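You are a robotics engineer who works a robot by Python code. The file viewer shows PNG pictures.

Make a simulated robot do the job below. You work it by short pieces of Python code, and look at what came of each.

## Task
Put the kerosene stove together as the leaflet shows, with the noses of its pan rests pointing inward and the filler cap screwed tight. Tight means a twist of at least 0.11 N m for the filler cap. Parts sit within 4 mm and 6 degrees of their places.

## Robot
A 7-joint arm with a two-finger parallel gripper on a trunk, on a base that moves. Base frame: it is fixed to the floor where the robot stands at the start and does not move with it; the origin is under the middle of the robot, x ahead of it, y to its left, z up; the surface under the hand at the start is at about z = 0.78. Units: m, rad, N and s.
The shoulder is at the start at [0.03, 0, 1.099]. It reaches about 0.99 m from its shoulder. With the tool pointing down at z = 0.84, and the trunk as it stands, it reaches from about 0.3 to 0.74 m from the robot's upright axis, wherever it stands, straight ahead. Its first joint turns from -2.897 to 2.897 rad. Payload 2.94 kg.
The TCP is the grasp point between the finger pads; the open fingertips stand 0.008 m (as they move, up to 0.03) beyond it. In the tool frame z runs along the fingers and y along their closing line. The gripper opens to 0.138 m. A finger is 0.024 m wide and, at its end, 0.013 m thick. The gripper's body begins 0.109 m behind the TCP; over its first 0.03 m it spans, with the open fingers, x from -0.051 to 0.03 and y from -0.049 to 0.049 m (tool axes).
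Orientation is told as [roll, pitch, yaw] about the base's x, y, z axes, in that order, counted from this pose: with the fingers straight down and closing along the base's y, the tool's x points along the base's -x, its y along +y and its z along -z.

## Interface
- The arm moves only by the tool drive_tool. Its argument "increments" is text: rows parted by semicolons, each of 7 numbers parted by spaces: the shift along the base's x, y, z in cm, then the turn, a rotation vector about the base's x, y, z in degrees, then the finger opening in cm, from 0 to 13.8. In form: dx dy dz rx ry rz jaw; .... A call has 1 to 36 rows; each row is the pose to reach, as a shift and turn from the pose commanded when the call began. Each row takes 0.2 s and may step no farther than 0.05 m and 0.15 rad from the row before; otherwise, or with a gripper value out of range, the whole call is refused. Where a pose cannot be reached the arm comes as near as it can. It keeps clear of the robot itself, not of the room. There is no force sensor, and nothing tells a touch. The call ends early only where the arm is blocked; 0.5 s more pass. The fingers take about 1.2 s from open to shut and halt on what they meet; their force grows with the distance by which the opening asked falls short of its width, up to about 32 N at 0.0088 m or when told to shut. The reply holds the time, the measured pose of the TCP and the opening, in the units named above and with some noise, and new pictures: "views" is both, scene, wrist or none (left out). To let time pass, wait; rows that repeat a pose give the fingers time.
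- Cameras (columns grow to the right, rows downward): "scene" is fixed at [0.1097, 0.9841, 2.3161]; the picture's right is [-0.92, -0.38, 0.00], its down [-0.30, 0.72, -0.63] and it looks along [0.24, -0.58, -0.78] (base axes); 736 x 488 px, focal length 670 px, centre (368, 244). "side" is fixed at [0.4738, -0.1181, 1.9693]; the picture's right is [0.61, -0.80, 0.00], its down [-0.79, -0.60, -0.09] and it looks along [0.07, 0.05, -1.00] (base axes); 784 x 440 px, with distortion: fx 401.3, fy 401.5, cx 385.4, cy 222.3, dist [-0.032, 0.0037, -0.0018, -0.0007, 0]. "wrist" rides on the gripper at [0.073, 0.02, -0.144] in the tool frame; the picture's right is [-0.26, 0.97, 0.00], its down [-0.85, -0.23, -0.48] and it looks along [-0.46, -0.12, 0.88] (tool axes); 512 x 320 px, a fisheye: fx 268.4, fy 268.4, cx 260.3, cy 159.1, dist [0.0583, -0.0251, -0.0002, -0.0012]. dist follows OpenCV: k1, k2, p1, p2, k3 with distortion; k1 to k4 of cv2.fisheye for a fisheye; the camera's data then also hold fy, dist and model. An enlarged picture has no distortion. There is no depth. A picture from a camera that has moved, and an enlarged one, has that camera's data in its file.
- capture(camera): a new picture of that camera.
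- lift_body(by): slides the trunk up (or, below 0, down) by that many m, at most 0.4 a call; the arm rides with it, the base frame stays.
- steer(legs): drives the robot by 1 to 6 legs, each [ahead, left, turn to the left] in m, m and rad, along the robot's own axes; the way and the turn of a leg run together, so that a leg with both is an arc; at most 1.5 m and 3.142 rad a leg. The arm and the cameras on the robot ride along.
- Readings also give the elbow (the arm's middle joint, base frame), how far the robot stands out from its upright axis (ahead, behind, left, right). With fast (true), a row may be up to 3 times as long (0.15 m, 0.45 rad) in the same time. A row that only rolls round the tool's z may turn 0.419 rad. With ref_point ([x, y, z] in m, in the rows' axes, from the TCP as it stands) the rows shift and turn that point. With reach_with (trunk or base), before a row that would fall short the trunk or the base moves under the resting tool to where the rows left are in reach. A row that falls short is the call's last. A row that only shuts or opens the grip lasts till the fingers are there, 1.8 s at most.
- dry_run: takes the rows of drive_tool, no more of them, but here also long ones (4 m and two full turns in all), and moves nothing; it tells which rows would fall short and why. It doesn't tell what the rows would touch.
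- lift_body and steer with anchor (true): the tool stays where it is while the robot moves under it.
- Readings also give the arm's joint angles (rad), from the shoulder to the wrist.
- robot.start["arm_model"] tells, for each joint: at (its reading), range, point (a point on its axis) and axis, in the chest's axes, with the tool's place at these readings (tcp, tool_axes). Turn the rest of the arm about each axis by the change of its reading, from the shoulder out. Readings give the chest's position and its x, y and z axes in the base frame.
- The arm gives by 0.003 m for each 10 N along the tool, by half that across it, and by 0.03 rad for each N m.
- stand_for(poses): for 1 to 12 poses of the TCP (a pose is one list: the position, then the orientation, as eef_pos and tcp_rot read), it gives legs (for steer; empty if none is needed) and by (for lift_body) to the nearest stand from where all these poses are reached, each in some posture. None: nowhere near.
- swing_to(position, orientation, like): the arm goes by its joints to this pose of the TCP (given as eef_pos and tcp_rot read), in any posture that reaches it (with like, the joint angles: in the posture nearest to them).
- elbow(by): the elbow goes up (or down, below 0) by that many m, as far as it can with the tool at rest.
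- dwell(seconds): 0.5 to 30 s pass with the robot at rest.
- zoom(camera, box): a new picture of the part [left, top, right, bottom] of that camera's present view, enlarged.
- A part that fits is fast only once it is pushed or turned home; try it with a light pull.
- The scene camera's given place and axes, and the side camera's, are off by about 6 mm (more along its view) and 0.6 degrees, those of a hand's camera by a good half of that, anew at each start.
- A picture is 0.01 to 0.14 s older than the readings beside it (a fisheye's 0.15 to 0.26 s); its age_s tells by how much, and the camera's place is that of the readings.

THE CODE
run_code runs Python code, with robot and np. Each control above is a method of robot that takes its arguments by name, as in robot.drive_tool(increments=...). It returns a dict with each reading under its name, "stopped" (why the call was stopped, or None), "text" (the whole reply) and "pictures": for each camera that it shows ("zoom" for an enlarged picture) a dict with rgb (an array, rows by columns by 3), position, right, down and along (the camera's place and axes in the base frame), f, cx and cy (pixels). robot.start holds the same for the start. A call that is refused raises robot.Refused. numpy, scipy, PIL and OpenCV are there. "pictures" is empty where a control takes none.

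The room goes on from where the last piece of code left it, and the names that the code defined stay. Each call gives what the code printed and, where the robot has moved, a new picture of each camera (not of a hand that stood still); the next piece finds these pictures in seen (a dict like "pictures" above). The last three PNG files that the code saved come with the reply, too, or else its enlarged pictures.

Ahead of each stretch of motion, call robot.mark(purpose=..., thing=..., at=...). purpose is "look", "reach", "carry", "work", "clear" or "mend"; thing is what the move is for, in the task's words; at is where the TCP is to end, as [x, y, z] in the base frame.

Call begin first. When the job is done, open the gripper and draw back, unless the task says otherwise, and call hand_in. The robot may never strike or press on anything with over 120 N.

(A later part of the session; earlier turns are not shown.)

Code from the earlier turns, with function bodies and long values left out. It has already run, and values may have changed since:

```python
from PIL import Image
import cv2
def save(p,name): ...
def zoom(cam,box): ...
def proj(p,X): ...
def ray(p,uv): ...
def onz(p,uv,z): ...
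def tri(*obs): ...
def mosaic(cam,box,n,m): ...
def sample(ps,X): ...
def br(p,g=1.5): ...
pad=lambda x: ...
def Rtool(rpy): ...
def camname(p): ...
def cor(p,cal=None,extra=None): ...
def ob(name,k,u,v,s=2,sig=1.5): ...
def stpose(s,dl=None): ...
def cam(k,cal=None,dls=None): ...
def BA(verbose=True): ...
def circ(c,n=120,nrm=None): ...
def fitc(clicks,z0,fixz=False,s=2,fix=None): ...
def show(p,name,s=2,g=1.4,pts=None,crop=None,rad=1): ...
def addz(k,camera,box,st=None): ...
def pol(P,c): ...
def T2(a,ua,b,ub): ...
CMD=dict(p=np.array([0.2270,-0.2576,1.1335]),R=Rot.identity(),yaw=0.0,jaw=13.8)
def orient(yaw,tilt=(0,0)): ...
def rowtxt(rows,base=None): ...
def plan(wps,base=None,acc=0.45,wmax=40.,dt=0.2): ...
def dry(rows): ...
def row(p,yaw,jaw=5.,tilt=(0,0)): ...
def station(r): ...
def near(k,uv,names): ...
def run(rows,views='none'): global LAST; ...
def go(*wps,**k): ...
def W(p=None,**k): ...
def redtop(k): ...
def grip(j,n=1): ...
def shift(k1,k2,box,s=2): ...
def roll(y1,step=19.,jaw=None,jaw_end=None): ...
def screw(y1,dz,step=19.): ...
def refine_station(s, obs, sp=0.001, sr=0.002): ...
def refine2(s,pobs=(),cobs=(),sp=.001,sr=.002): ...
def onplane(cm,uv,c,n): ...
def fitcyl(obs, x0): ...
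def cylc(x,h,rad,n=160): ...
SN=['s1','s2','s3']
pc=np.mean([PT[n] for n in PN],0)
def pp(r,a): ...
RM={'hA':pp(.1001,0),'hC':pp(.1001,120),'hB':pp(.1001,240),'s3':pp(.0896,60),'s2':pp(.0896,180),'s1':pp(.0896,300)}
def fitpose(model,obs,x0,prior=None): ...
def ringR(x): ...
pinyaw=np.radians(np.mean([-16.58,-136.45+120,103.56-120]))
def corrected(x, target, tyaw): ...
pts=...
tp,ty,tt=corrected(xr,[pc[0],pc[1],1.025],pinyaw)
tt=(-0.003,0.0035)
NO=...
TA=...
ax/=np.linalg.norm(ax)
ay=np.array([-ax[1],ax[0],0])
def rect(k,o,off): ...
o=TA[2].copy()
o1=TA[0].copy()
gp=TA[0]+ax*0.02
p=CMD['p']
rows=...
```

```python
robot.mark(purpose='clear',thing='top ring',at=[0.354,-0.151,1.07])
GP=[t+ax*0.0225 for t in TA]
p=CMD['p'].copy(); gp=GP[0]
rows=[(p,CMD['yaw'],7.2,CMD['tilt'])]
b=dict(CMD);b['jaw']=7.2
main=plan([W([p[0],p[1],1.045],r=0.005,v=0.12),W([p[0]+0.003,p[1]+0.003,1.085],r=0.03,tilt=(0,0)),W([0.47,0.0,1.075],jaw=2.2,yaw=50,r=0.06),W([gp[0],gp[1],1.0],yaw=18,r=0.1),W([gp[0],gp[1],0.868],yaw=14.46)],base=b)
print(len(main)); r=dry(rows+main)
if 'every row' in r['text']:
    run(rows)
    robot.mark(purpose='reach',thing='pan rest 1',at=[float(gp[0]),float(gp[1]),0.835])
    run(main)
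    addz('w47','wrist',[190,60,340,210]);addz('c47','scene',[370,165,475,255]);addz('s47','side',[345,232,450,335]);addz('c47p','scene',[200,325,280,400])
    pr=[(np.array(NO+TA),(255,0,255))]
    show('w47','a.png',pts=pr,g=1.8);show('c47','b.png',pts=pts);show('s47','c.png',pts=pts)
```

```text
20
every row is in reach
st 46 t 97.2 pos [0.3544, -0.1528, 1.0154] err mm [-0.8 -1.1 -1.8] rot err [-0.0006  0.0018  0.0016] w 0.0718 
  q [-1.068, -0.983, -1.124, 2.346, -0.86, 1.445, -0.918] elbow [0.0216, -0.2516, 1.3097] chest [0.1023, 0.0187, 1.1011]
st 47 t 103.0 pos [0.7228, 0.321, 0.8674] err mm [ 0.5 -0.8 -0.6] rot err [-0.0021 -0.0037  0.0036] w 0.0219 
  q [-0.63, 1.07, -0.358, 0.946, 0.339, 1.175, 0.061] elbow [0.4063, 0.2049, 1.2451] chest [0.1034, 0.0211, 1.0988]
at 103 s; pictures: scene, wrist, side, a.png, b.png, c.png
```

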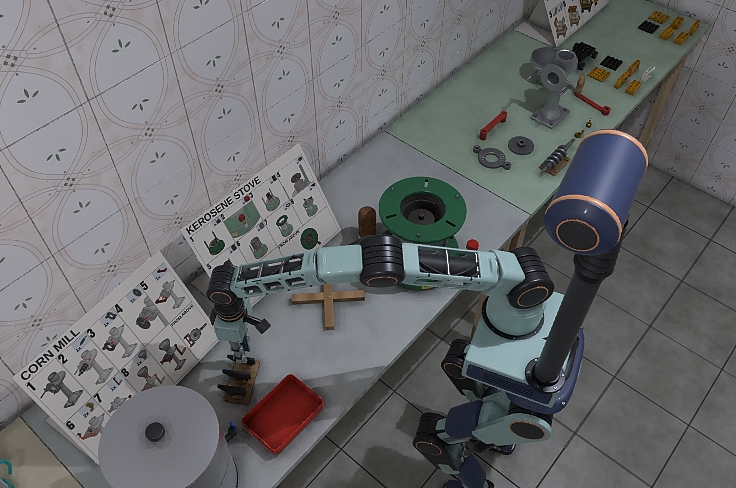

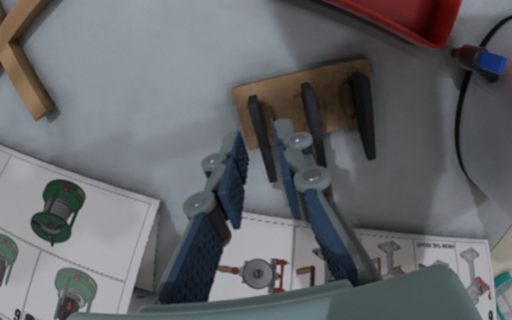

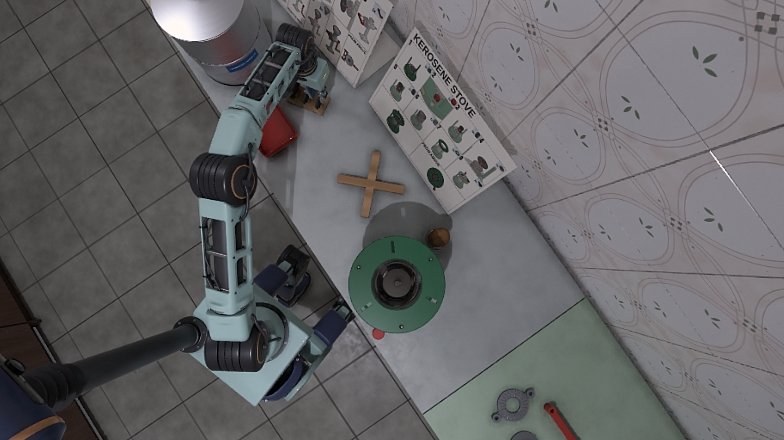

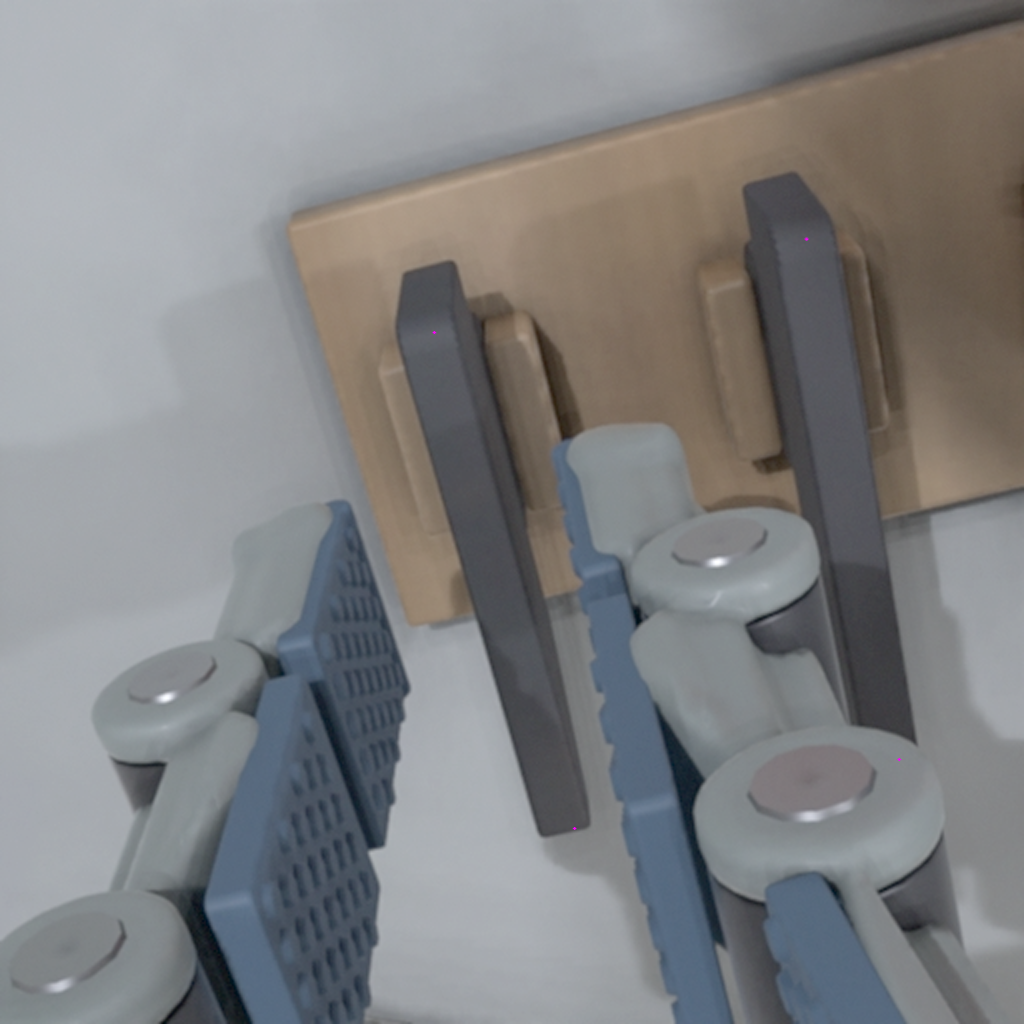

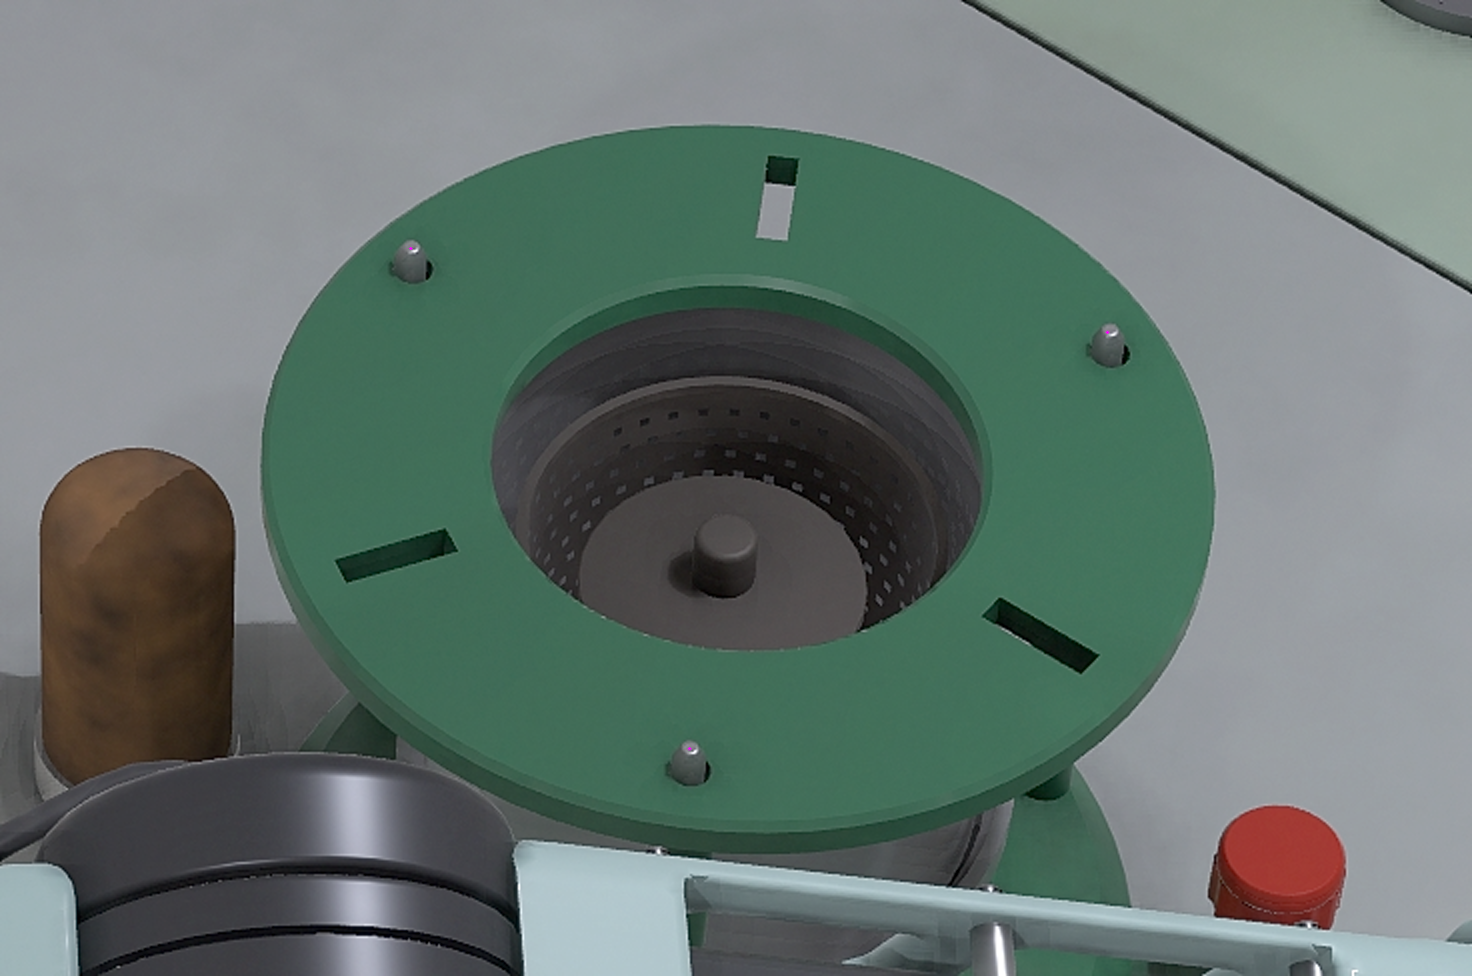

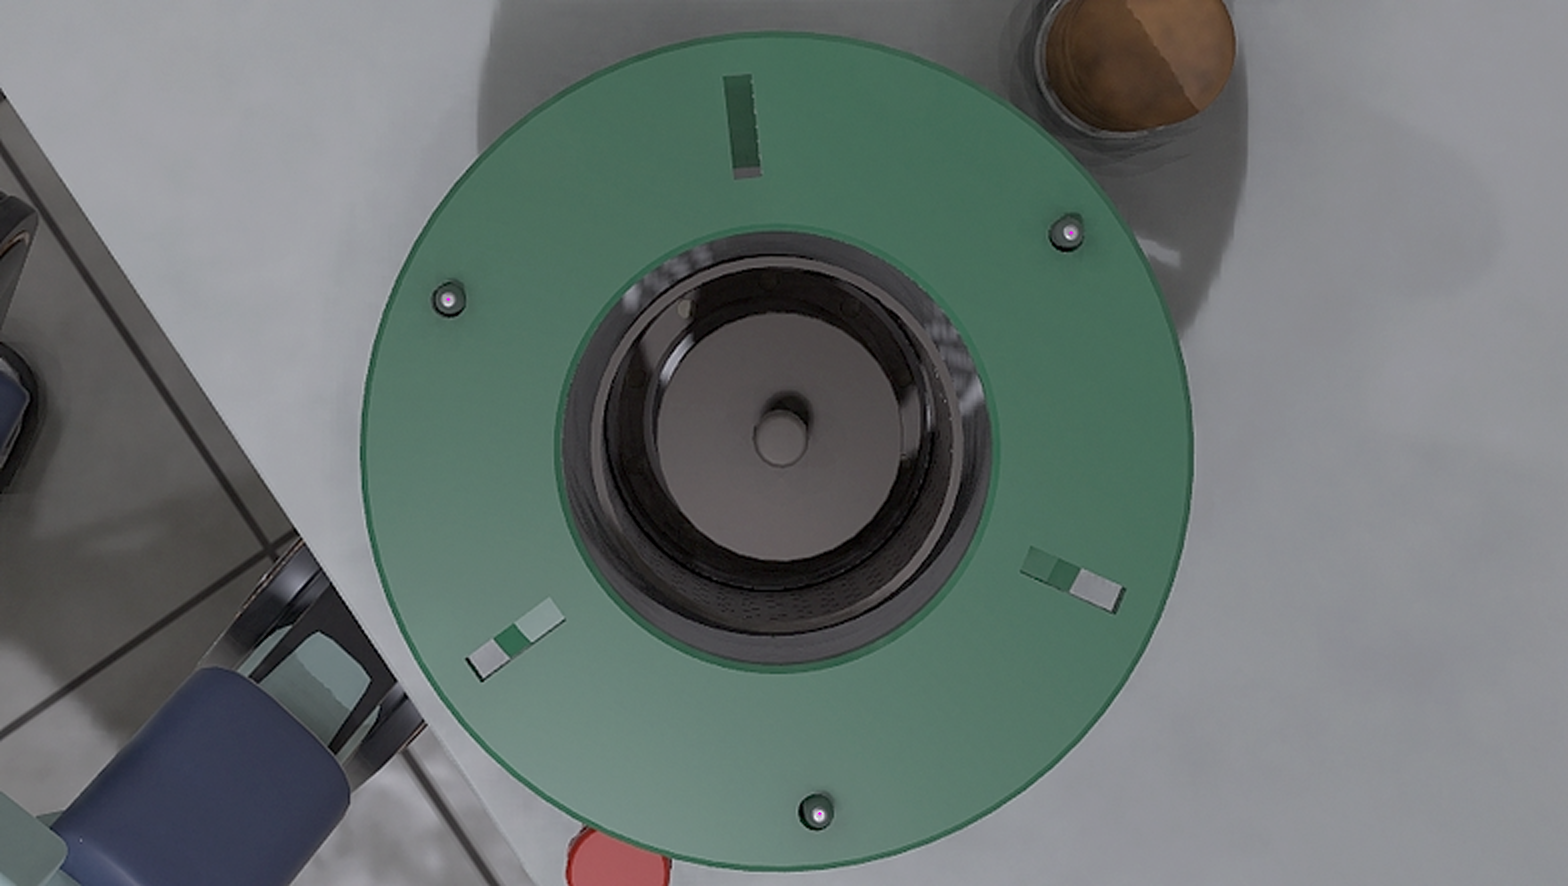

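```python
for nm,a in [('s3',60),('s2',180),('s1',300)]:
    er=pp(1,a);et=pp(1,a+90)
    for i,(rr,tt_) in enumerate([(0.1042,-1),(0.0752,-1),(0.0752,1),(0.1042,1)]): RM[nm+'c%d'%i]=er*rr+et*tt_*0.0037
xg=np.array([*pc[:2],1.0045,0,0,pinyaw])
def match(k,uvs,nm,x):
    N=[nm+'c%d'%i for i in range(4)]; q=proj(cam(k),np.array([x[:3]+ringR(x).apply(RM[n]) for n in N]))*2
    return [(N[int(np.argmin(np.linalg.norm(q-np.array(a),axis=1)))],k,a,1.) for a in uvs]
ro=match('c47',[(335,561),(446,529),(458,551),(347,583)],'s3',xg)+match('c47',[(767,155),(799,158),(787,241),(755,238)],'s1',xg)+match('c47',[(1001,597),(1099,655),(1082,674),(982,615)],'s2',xg)\
 +match('s47',[(723,76),(751,74),(762,177),(735,180)],'s3',xg)+match('s47',[(1031,546),(1126,588),(1116,613),(1019,571)],'s1',xg)+match('s47',[(550,597),(566,619),(482,682),(465,659)],'s2',xg)
XR=fitpose(RM,ro,xg)
RW={n:XR[:3]+ringR(XR).apply(v) for n,v in RM.items()}
print({n:RW[n] for n in SN})
print('shoulder',T2('sc_st',(470,101),'si_st',(1037,211)))
cm=cam('w47'); ta=onz(cm,np.array((427,333))/2,TA[0][2]); no=onz(cm,np.array((565,830))/2,NO[0][2]); print(ta-TA[0],no-NO[0],pol(no,ta))
P,R=stpose(47); gw=ta+ax*0.0225; print('offset',gw-P, 'width',np.linalg.norm(onz(cm,np.array((399,343))/2,0.825)-onz(cm,np.array((455,329))/2,0.825)))
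g=CMD['p'].copy(); g[:2]+=(gw-P)[:2]; g[2]=0.8345
rows=plan([W([g[0],g[1],0.86],r=0.004,v=0.06),W(g,v=0.07)]); rows+=[(g,CMD['yaw'],0.0,(0,0))]
r=dry(rows)
if 'every row' in r['text'] and np.abs(gw-P)[:2].max()<0.004:
    run(rows)
    addz('w48','wrist',[190,70,340,220]);addz('c48','scene',[200,325,280,400])
    show('w48','a.png',g=1.8);show('c48','b.png',g=1.8)
```

```text
[ 0.4387 -0.1762  1.0045 -0.001  -0.0006 -0.2886] yaw -16.533314467504038 res [-0.4  0.1 -0.   0.4 -0.4 -0.2 -1.  -0.3  0.8  0.4 -2.1  0.8 -2.2 -0.3  0.4 -0.8 -1.8  0.3  0.2  0.4 -0.5 -0.3 -0.5  0.3  0.8  0.5 -1.  -0.3 -0.9 -0.3 -0.2
 -0.5 -0.5  0.7  0.6  1.7 -0.   1.5  0.8  0.4  0.   1.1 -0.3  1.  -1.3  0.6  0.1  1.6]
{'s1': array([ 0.4595, -0.2633,  1.0046]), 's2': array([ 0.3528, -0.1507,  1.0044]), 's3': array([ 0.5037, -0.1145,  1.0045])}
[ 0.5353 -0.2041  0.9949] [0. 0.]
shoulder [ 0.5353 -0.2041  0.9949]
[ 0.     -0.0008  0.    ] [ 0.0002 -0.0012  0.    ] (np.float64(0.0676), np.float64(14.09))
offset [-0.0004 -0.0001 -0.044 ] width 0.006451335037410596
every row is in reach
st 48 t 104.7 pos [0.7212, 0.321, 0.8359] err mm [-0.7 -0.7  1.4] rot err [-0.0005 -0.0022 -0.0044] w 0.0067 
  q [-0.646, 1.11, -0.379, 0.965, 0.374, 1.122, 0.054] elbow [0.4086, 0.2094, 1.2324] chest [0.1034, 0.0196, 1.0984]
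at 105 s; pictures: scene, wrist, side, a.png, b.png
```

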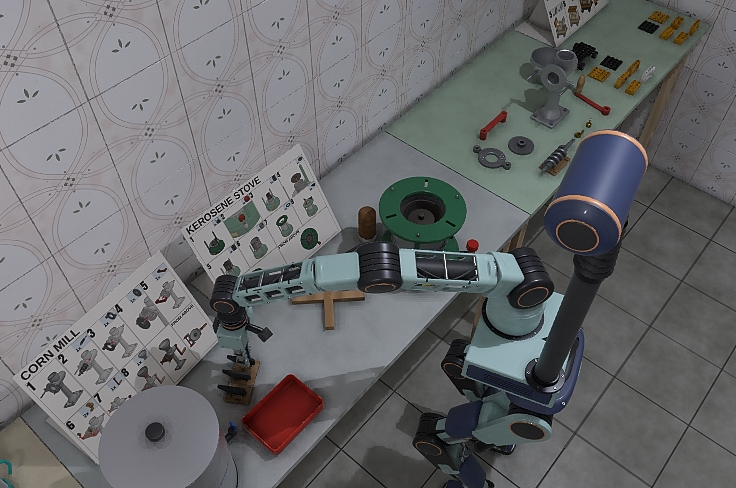

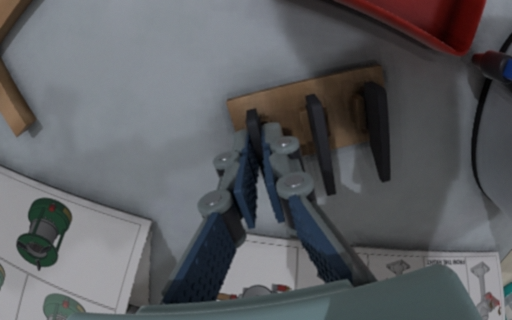

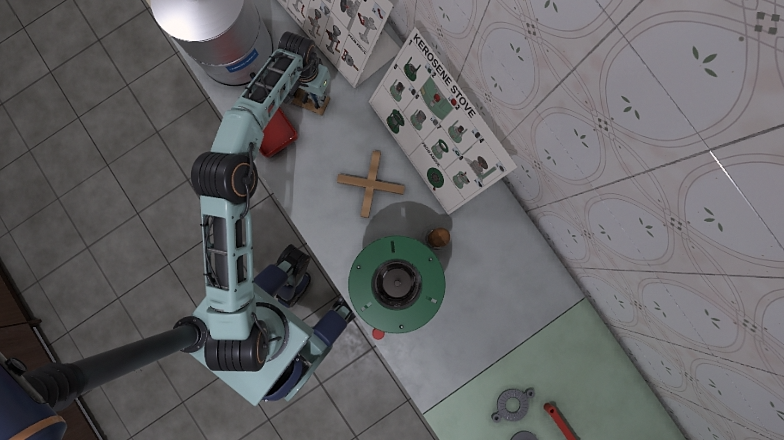

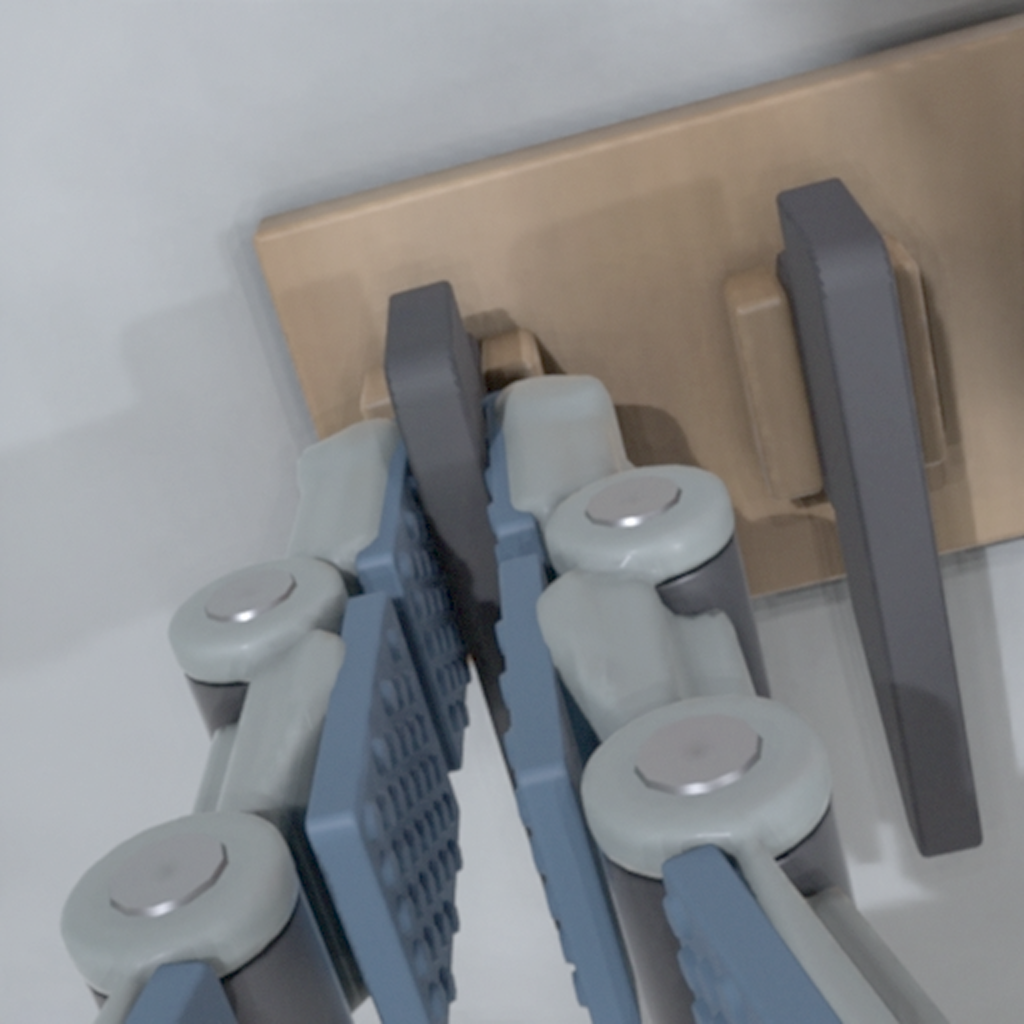

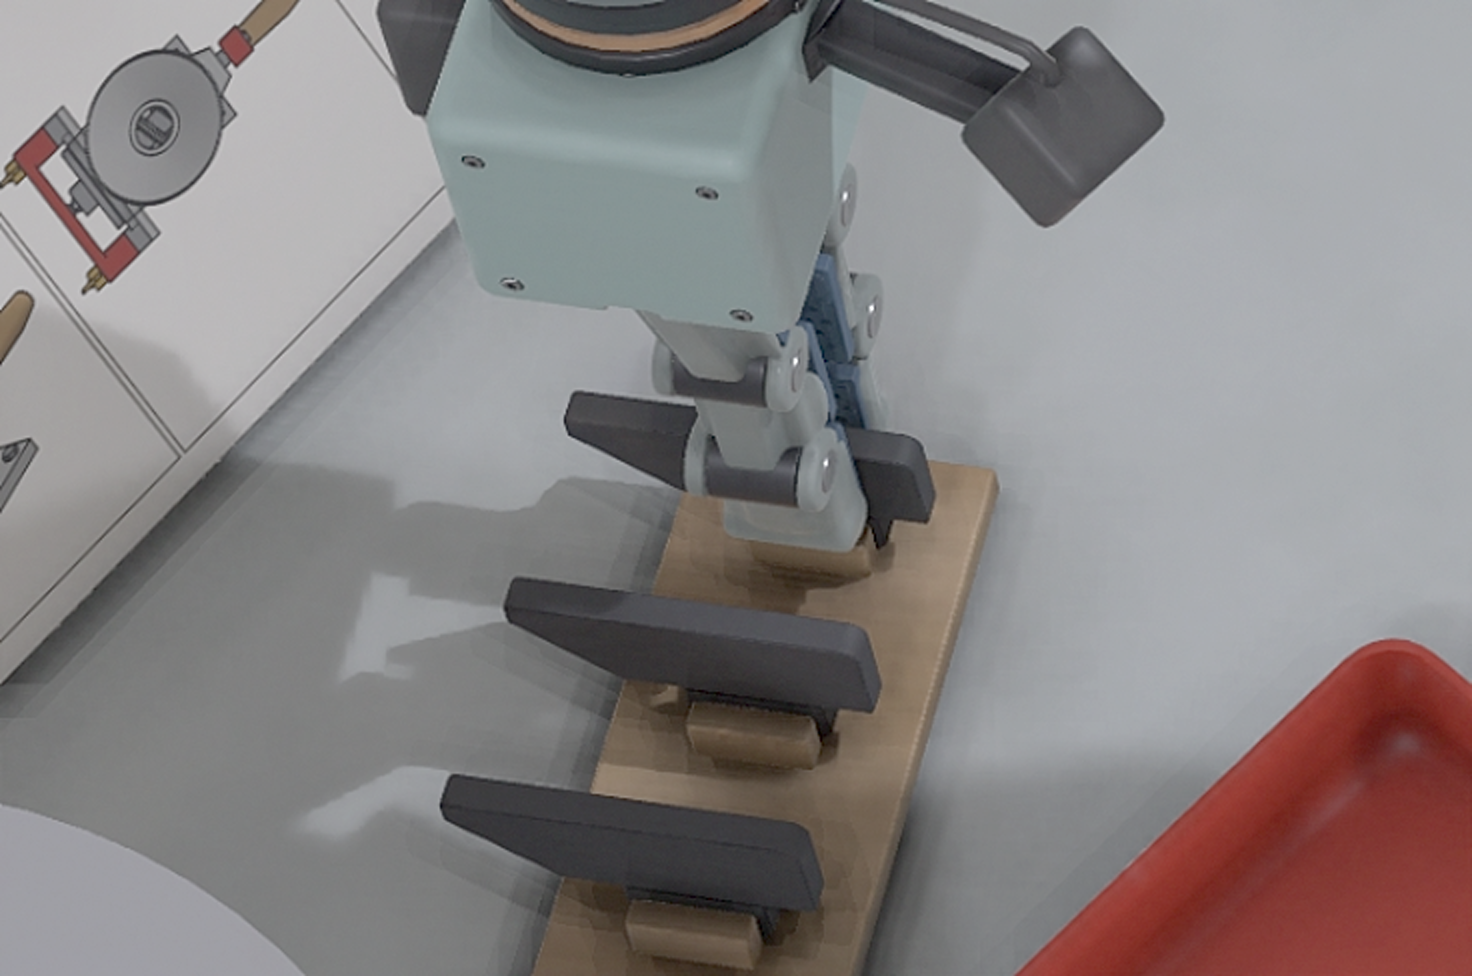

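```python
sl=RW['s2']
robot.mark(purpose='carry',thing='pan rest 1',at=[float(sl[0]),float(sl[1]),1.039])
addz('w48b','wrist',[190,70,340,220])
g=CMD['p'].copy(); y2=np.degrees(XR[5])
rows=plan([W([g[0],g[1],0.865],v=0.08,r=0.005),W([g[0]-0.01,g[1]-0.01,0.97],r=0.06),W([0.50,0.03,1.095],yaw=-5,r=0.1),W([sl[0],sl[1],1.095],yaw=y2,r=0.025),W([sl[0],sl[1],1.062],v=0.07)])
print(len(rows));r=dry(rows)
if 'every row' in r['text']:
    run(rows)
    addz('w49','wrist',[200,70,320,190]);addz('c49','scene',[410,175,480,235]);addz('s49','side',[345,232,450,335]);addz('w49w','wrist',[120,20,400,300])
    SC=[(np.array([RW[n] for n in RW if 'c' in n]),(255,0,255))]
    show('w49','a.png',g=1.8,pts=SC);show('c49','b.png',g=1.8,pts=SC);show('w49w','c.png',pts=SC+pts)
```

```text
22
every row is in reach
st 49 t 109.5 pos [0.3522, -0.1513, 1.0624] err mm [-0.6 -0.6  0.4] rot err [ 0.0038 -0.0011  0.0016] w 0.0067 
  q [-0.464, -0.433, -0.883, 2.26, -0.354, 1.187, 0.051] elbow [0.0281, -0.0627, 1.4332] chest [0.1032, 0.0192, 1.0979]
at 110 s; pictures: scene, wrist, side, a.png, b.png, c.png
```

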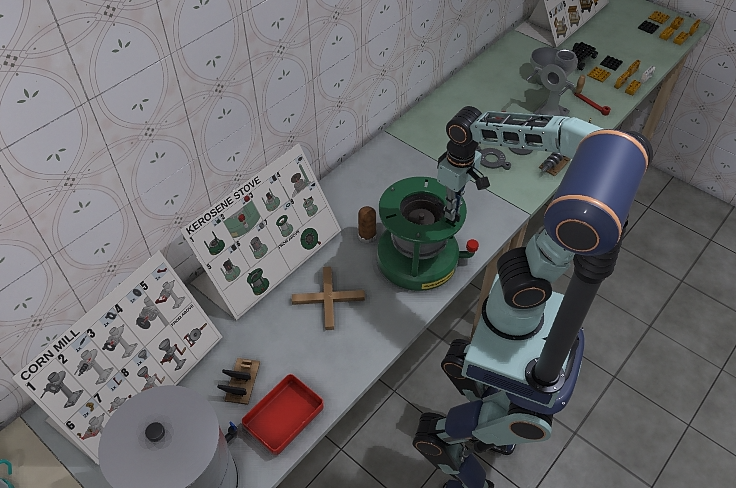

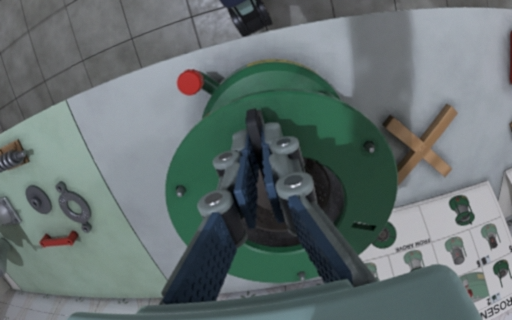

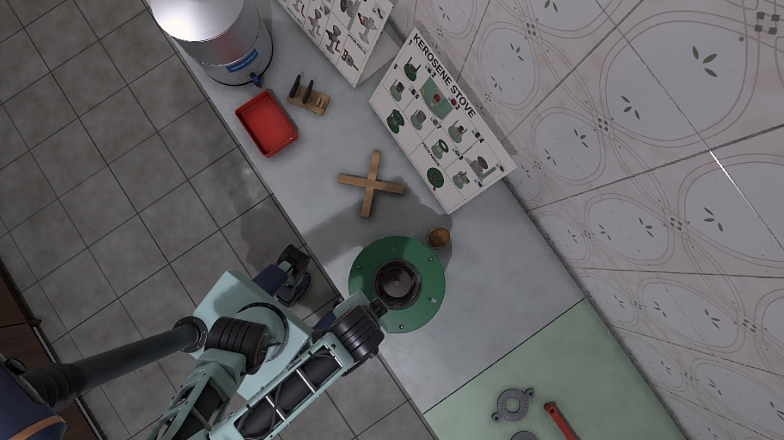

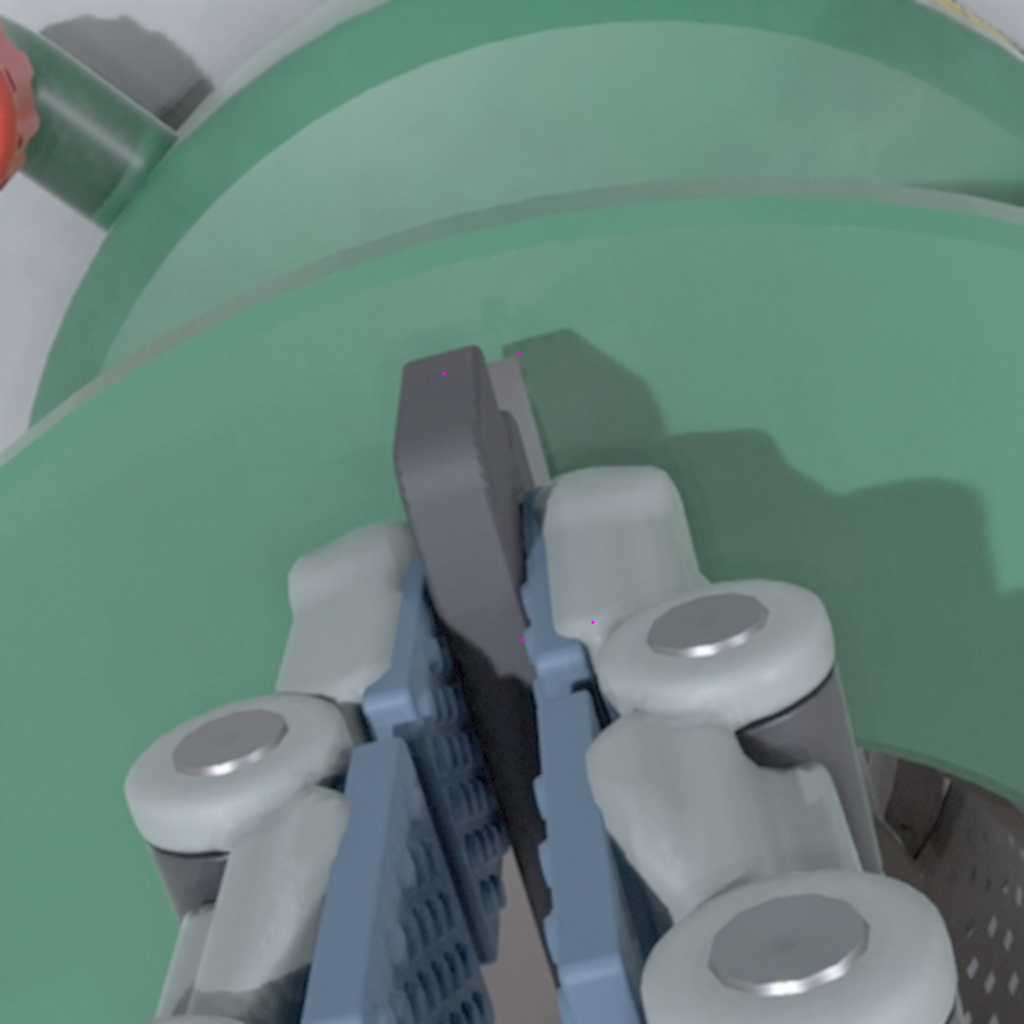

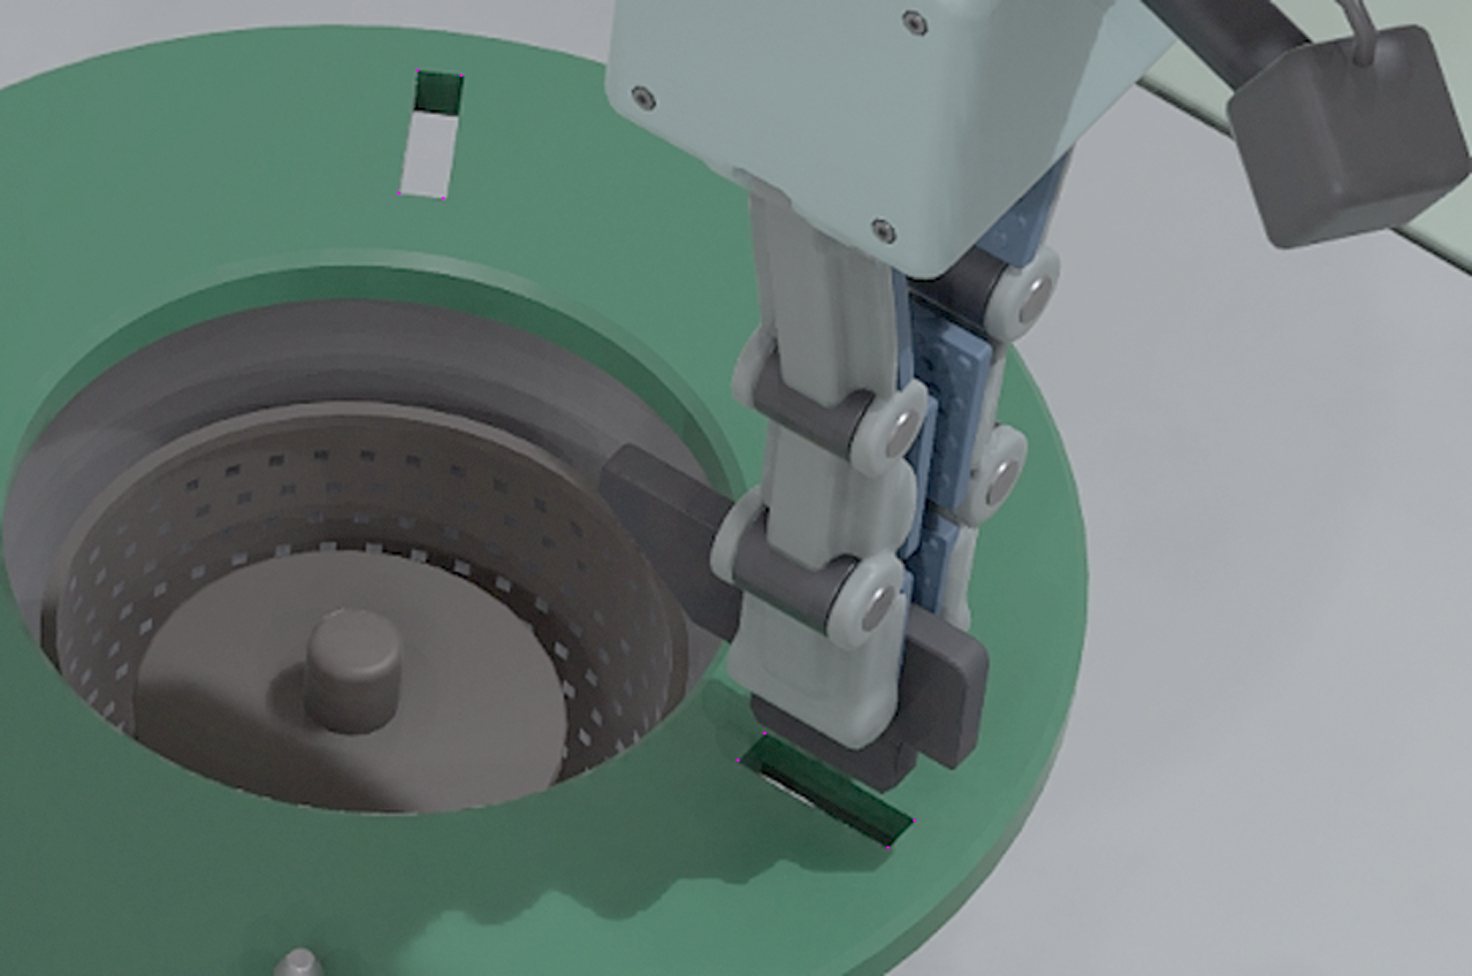

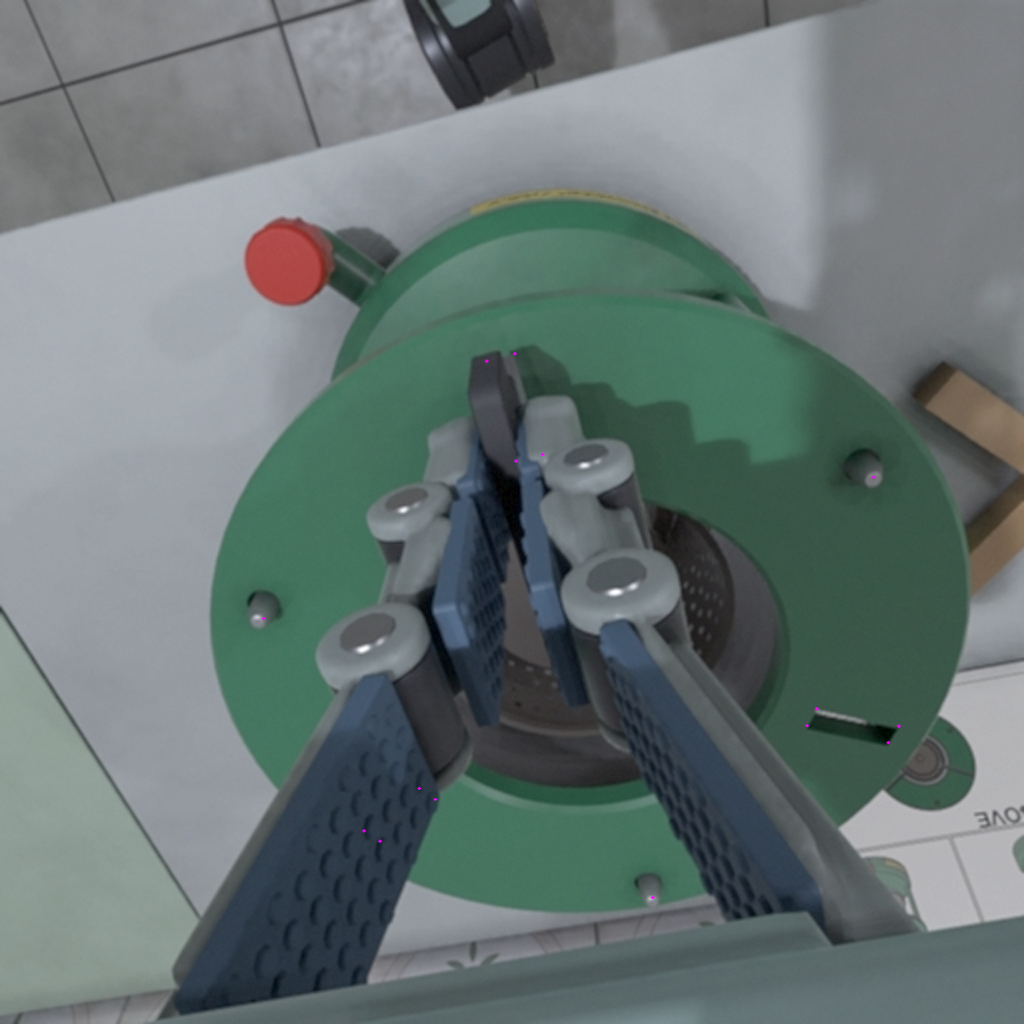

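```python
print(CMD)
print(RW)
print(TA,NO,GP,ax,ay)
show('w49','a.png')
show('c49','b.png')
show('s49','c.png')
```

```text
{'p': array([ 0.3528, -0.1507,  1.062 ]), 'R': Rotation.from_matrix(array([[ 0.9587,  0.2846,  0.    ],
                            [-0.2846,  0.9587, -0.    ],
                            [-0.    ,  0.    ,  1.    ]])), 'yaw': -16.533314467504038, 'jaw': 0.0, 'tilt': (np.float64(0.0), np.float64(0.0))}
{'hA': array([ 0.5346, -0.2046,  1.0046]), 'hC': array([ 0.4153, -0.0788,  1.0044]), 'hB': array([ 0.366 , -0.245 ,  1.0045]), 's3': array([ 0.5037, -0.1145,  1.0045]), 's2': array([ 0.3528, -0.1507,  1.0044]), 's1': array([ 0.4595, -0.2633,  1.0046]), 's3c0': array([ 0.5168, -0.1072,  1.0045]), 's3c1': array([ 0.4958, -0.1271,  1.0045]), 's3c2': array([ 0.4907, -0.1217,  1.0045]), 's3c3': array([ 0.5117, -0.1018,  1.0045]), 's2c0': array([ 0.3398, -0.143 ,  1.0044]), 's2c1': array([ 0.3676, -0.1512,  1.0044]), 's2c2': array([ 0.3655, -0.1583,  1.0044]), 's2c3': array([ 0.3377, -0.1501,  1.0044]), 's1c0': array([ 0.4593, -0.2784,  1.0046]), 's1c1': array([ 0.4526, -0.2502,  1.0046]), 's1c2': array([ 0.4598, -0.2484,  1.0046]), 's1c3': array([ 0.4665, -0.2766,  1.0046])}
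[array([0.7005, 0.3161, 0.8234]), array([0.6905, 0.357 , 0.8229]), array([0.6804, 0.3978, 0.8232])] [array([0.7659, 0.333 , 0.8247]), array([0.7558, 0.3738, 0.8247]), array([0.7456, 0.4147, 0.8243])] [array([0.7223, 0.3218, 0.8234]), array([0.7123, 0.3627, 0.8229]), array([0.7022, 0.4034, 0.8232])] [0.9683 0.2498 0.    ] [-0.2498  0.9683  0.    ]
at 110 s; pictures: a.png, b.png, c.png
```

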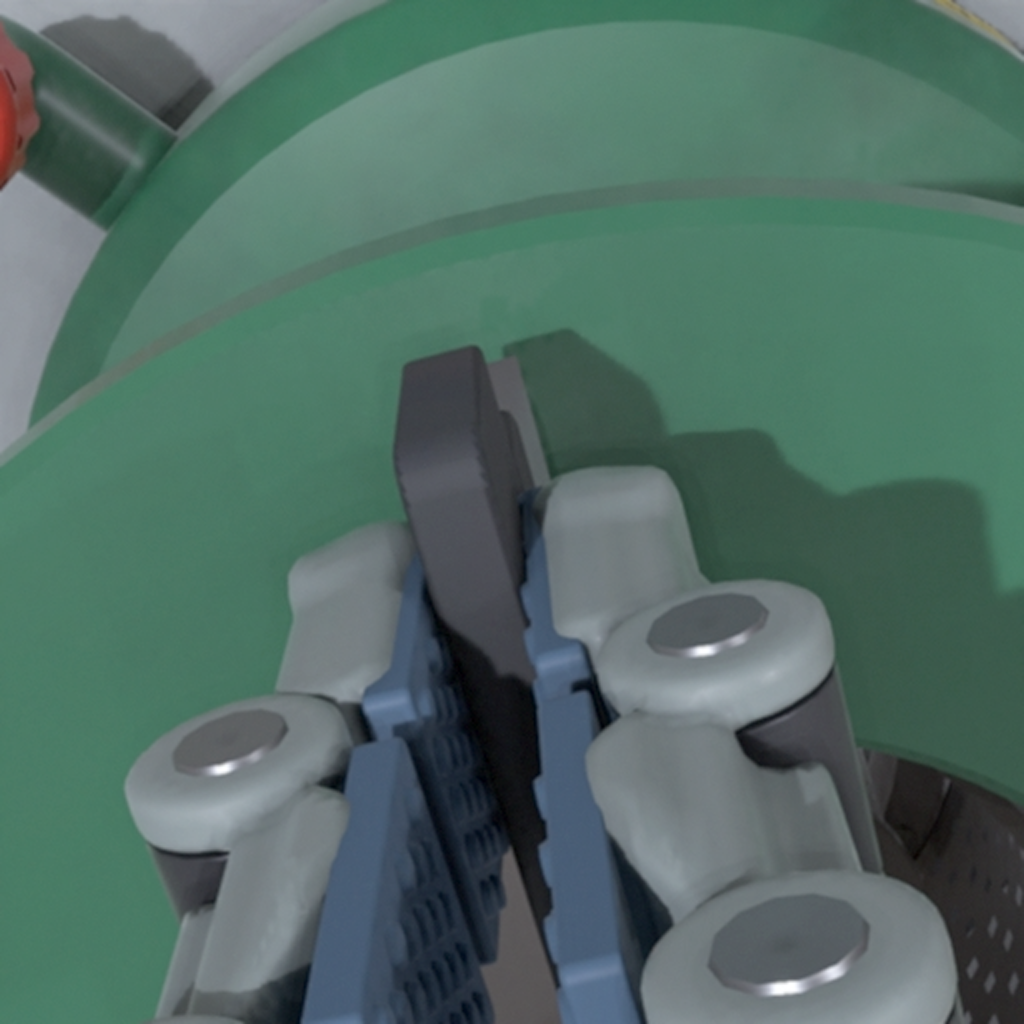

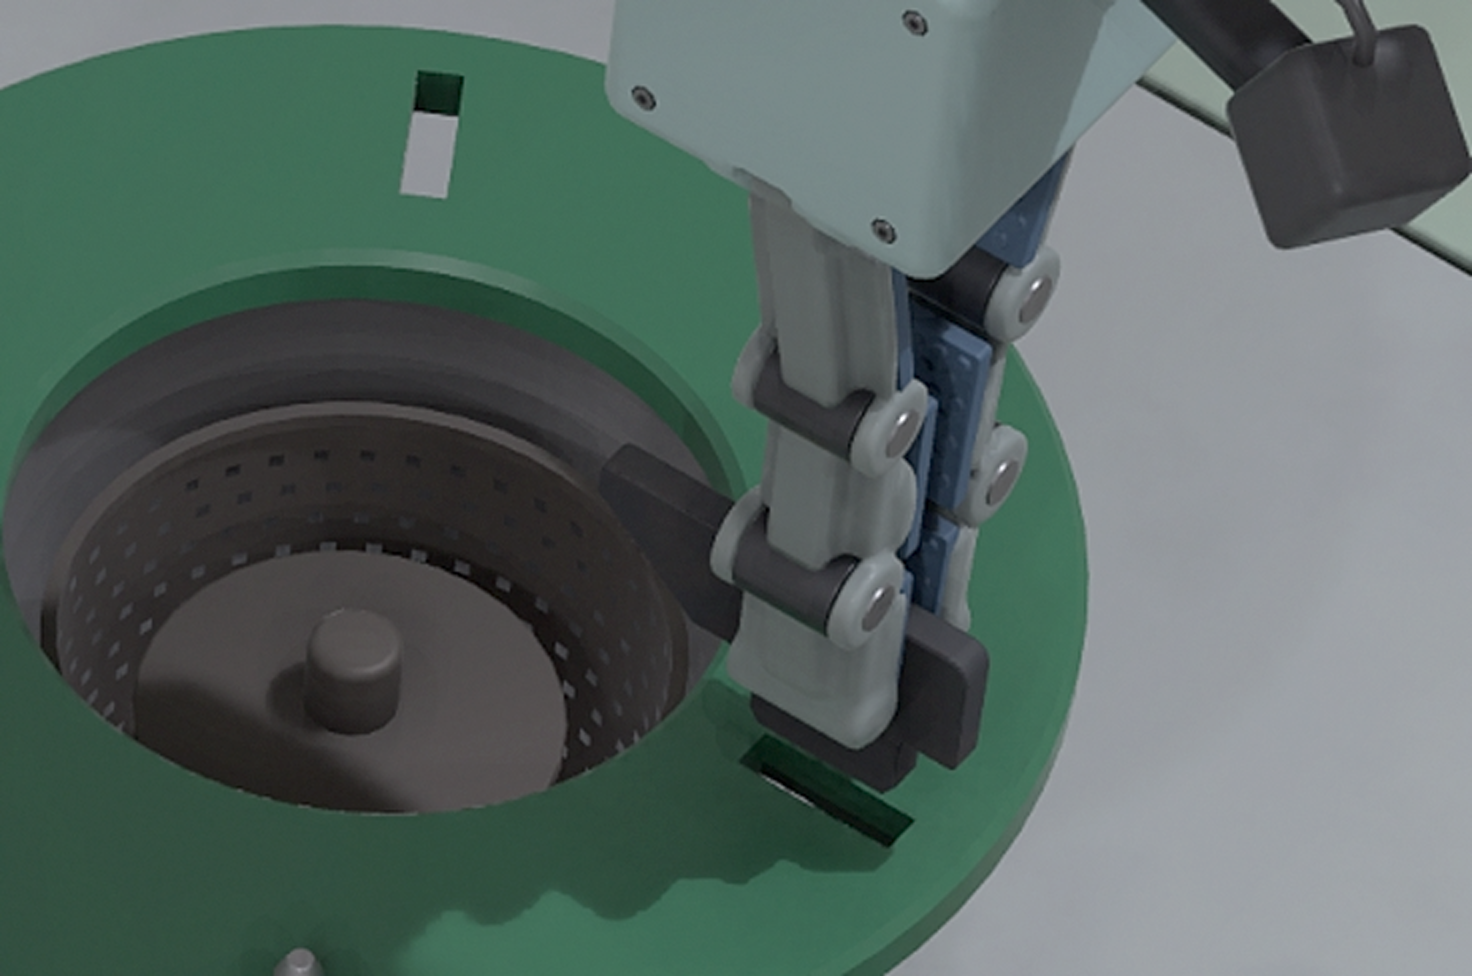

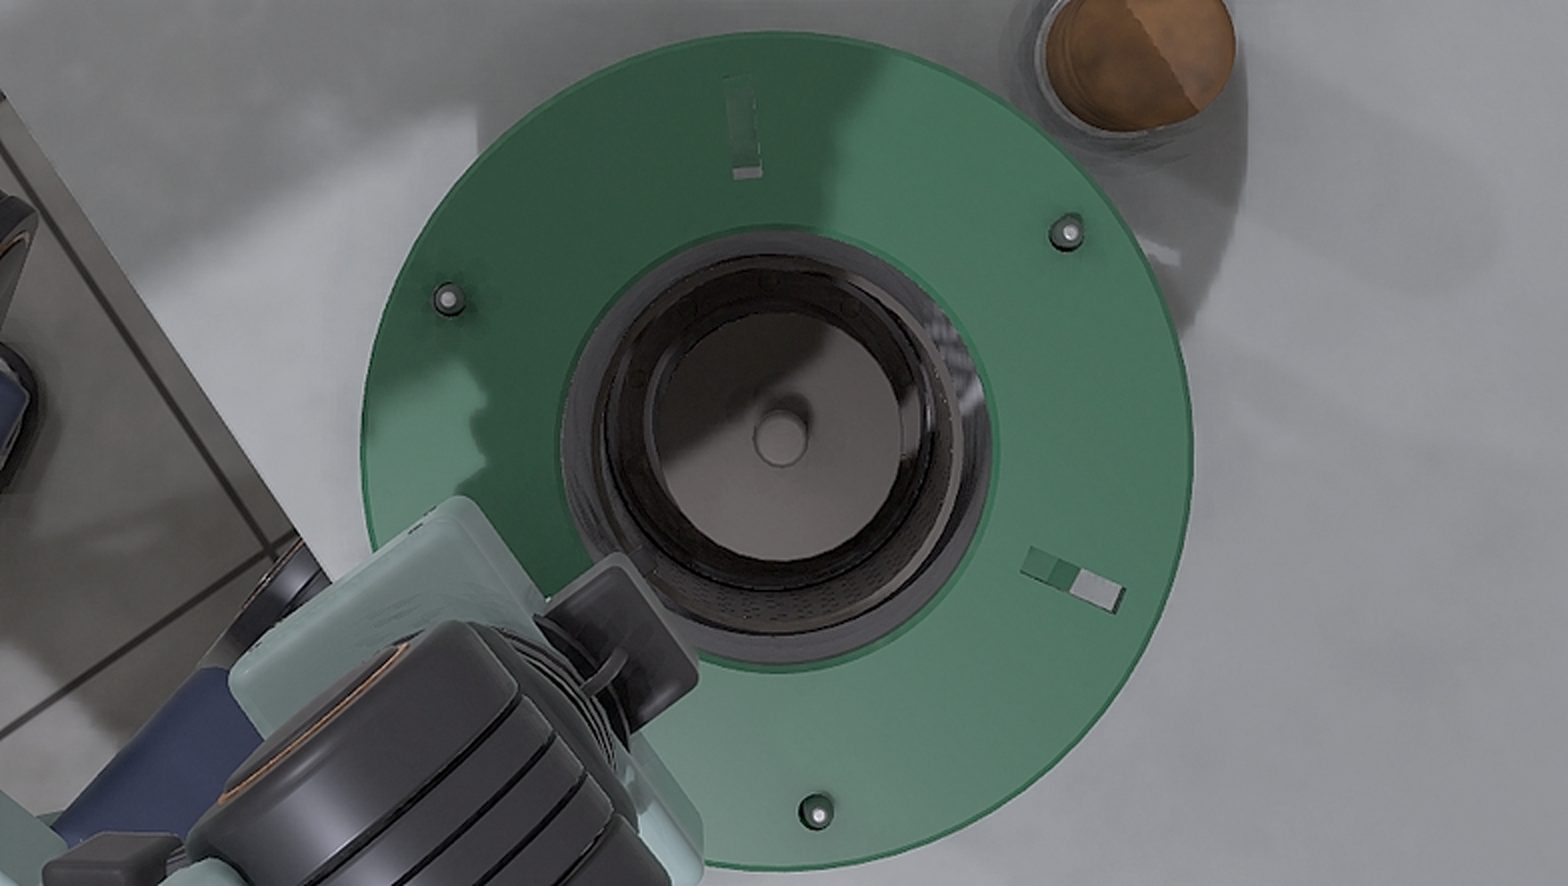

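```python
A=T2('w49',(518,357),'c49',(888,847))
B=T2('w49',(511,411),'c49',(888,790))
C=T2('w49',(479,345),'c49',(953,769))
yw=np.radians(-16.53); u=np.array([np.cos(yw),np.sin(yw),0]); n_=np.array([-np.sin(yw),np.cos(yw),0])
for X in (B,C): print(np.round([(X-A)@u*1e3,(X-A)@n_*1e3,(X-A)[2]*1e3],2))
show('c49','a.png',s=8,g=2.0,crop=[350,320,510,440])
show('w49','b.png',s=8,g=1.8,crop=[180,150,300,270])
```

```text
[ 0.34   -0.1432  1.0043] [0.0001 0.0001]
[ 0.3413 -0.1447  1.0156] [0.0003 0.0003]
[ 0.3311 -0.1416  1.0285] [0.0002 0.0002]
[ 1.72 -1.04 11.26]
[-8.93 -1.01 24.2 ]
at 110 s; pictures: a.png, b.png
```

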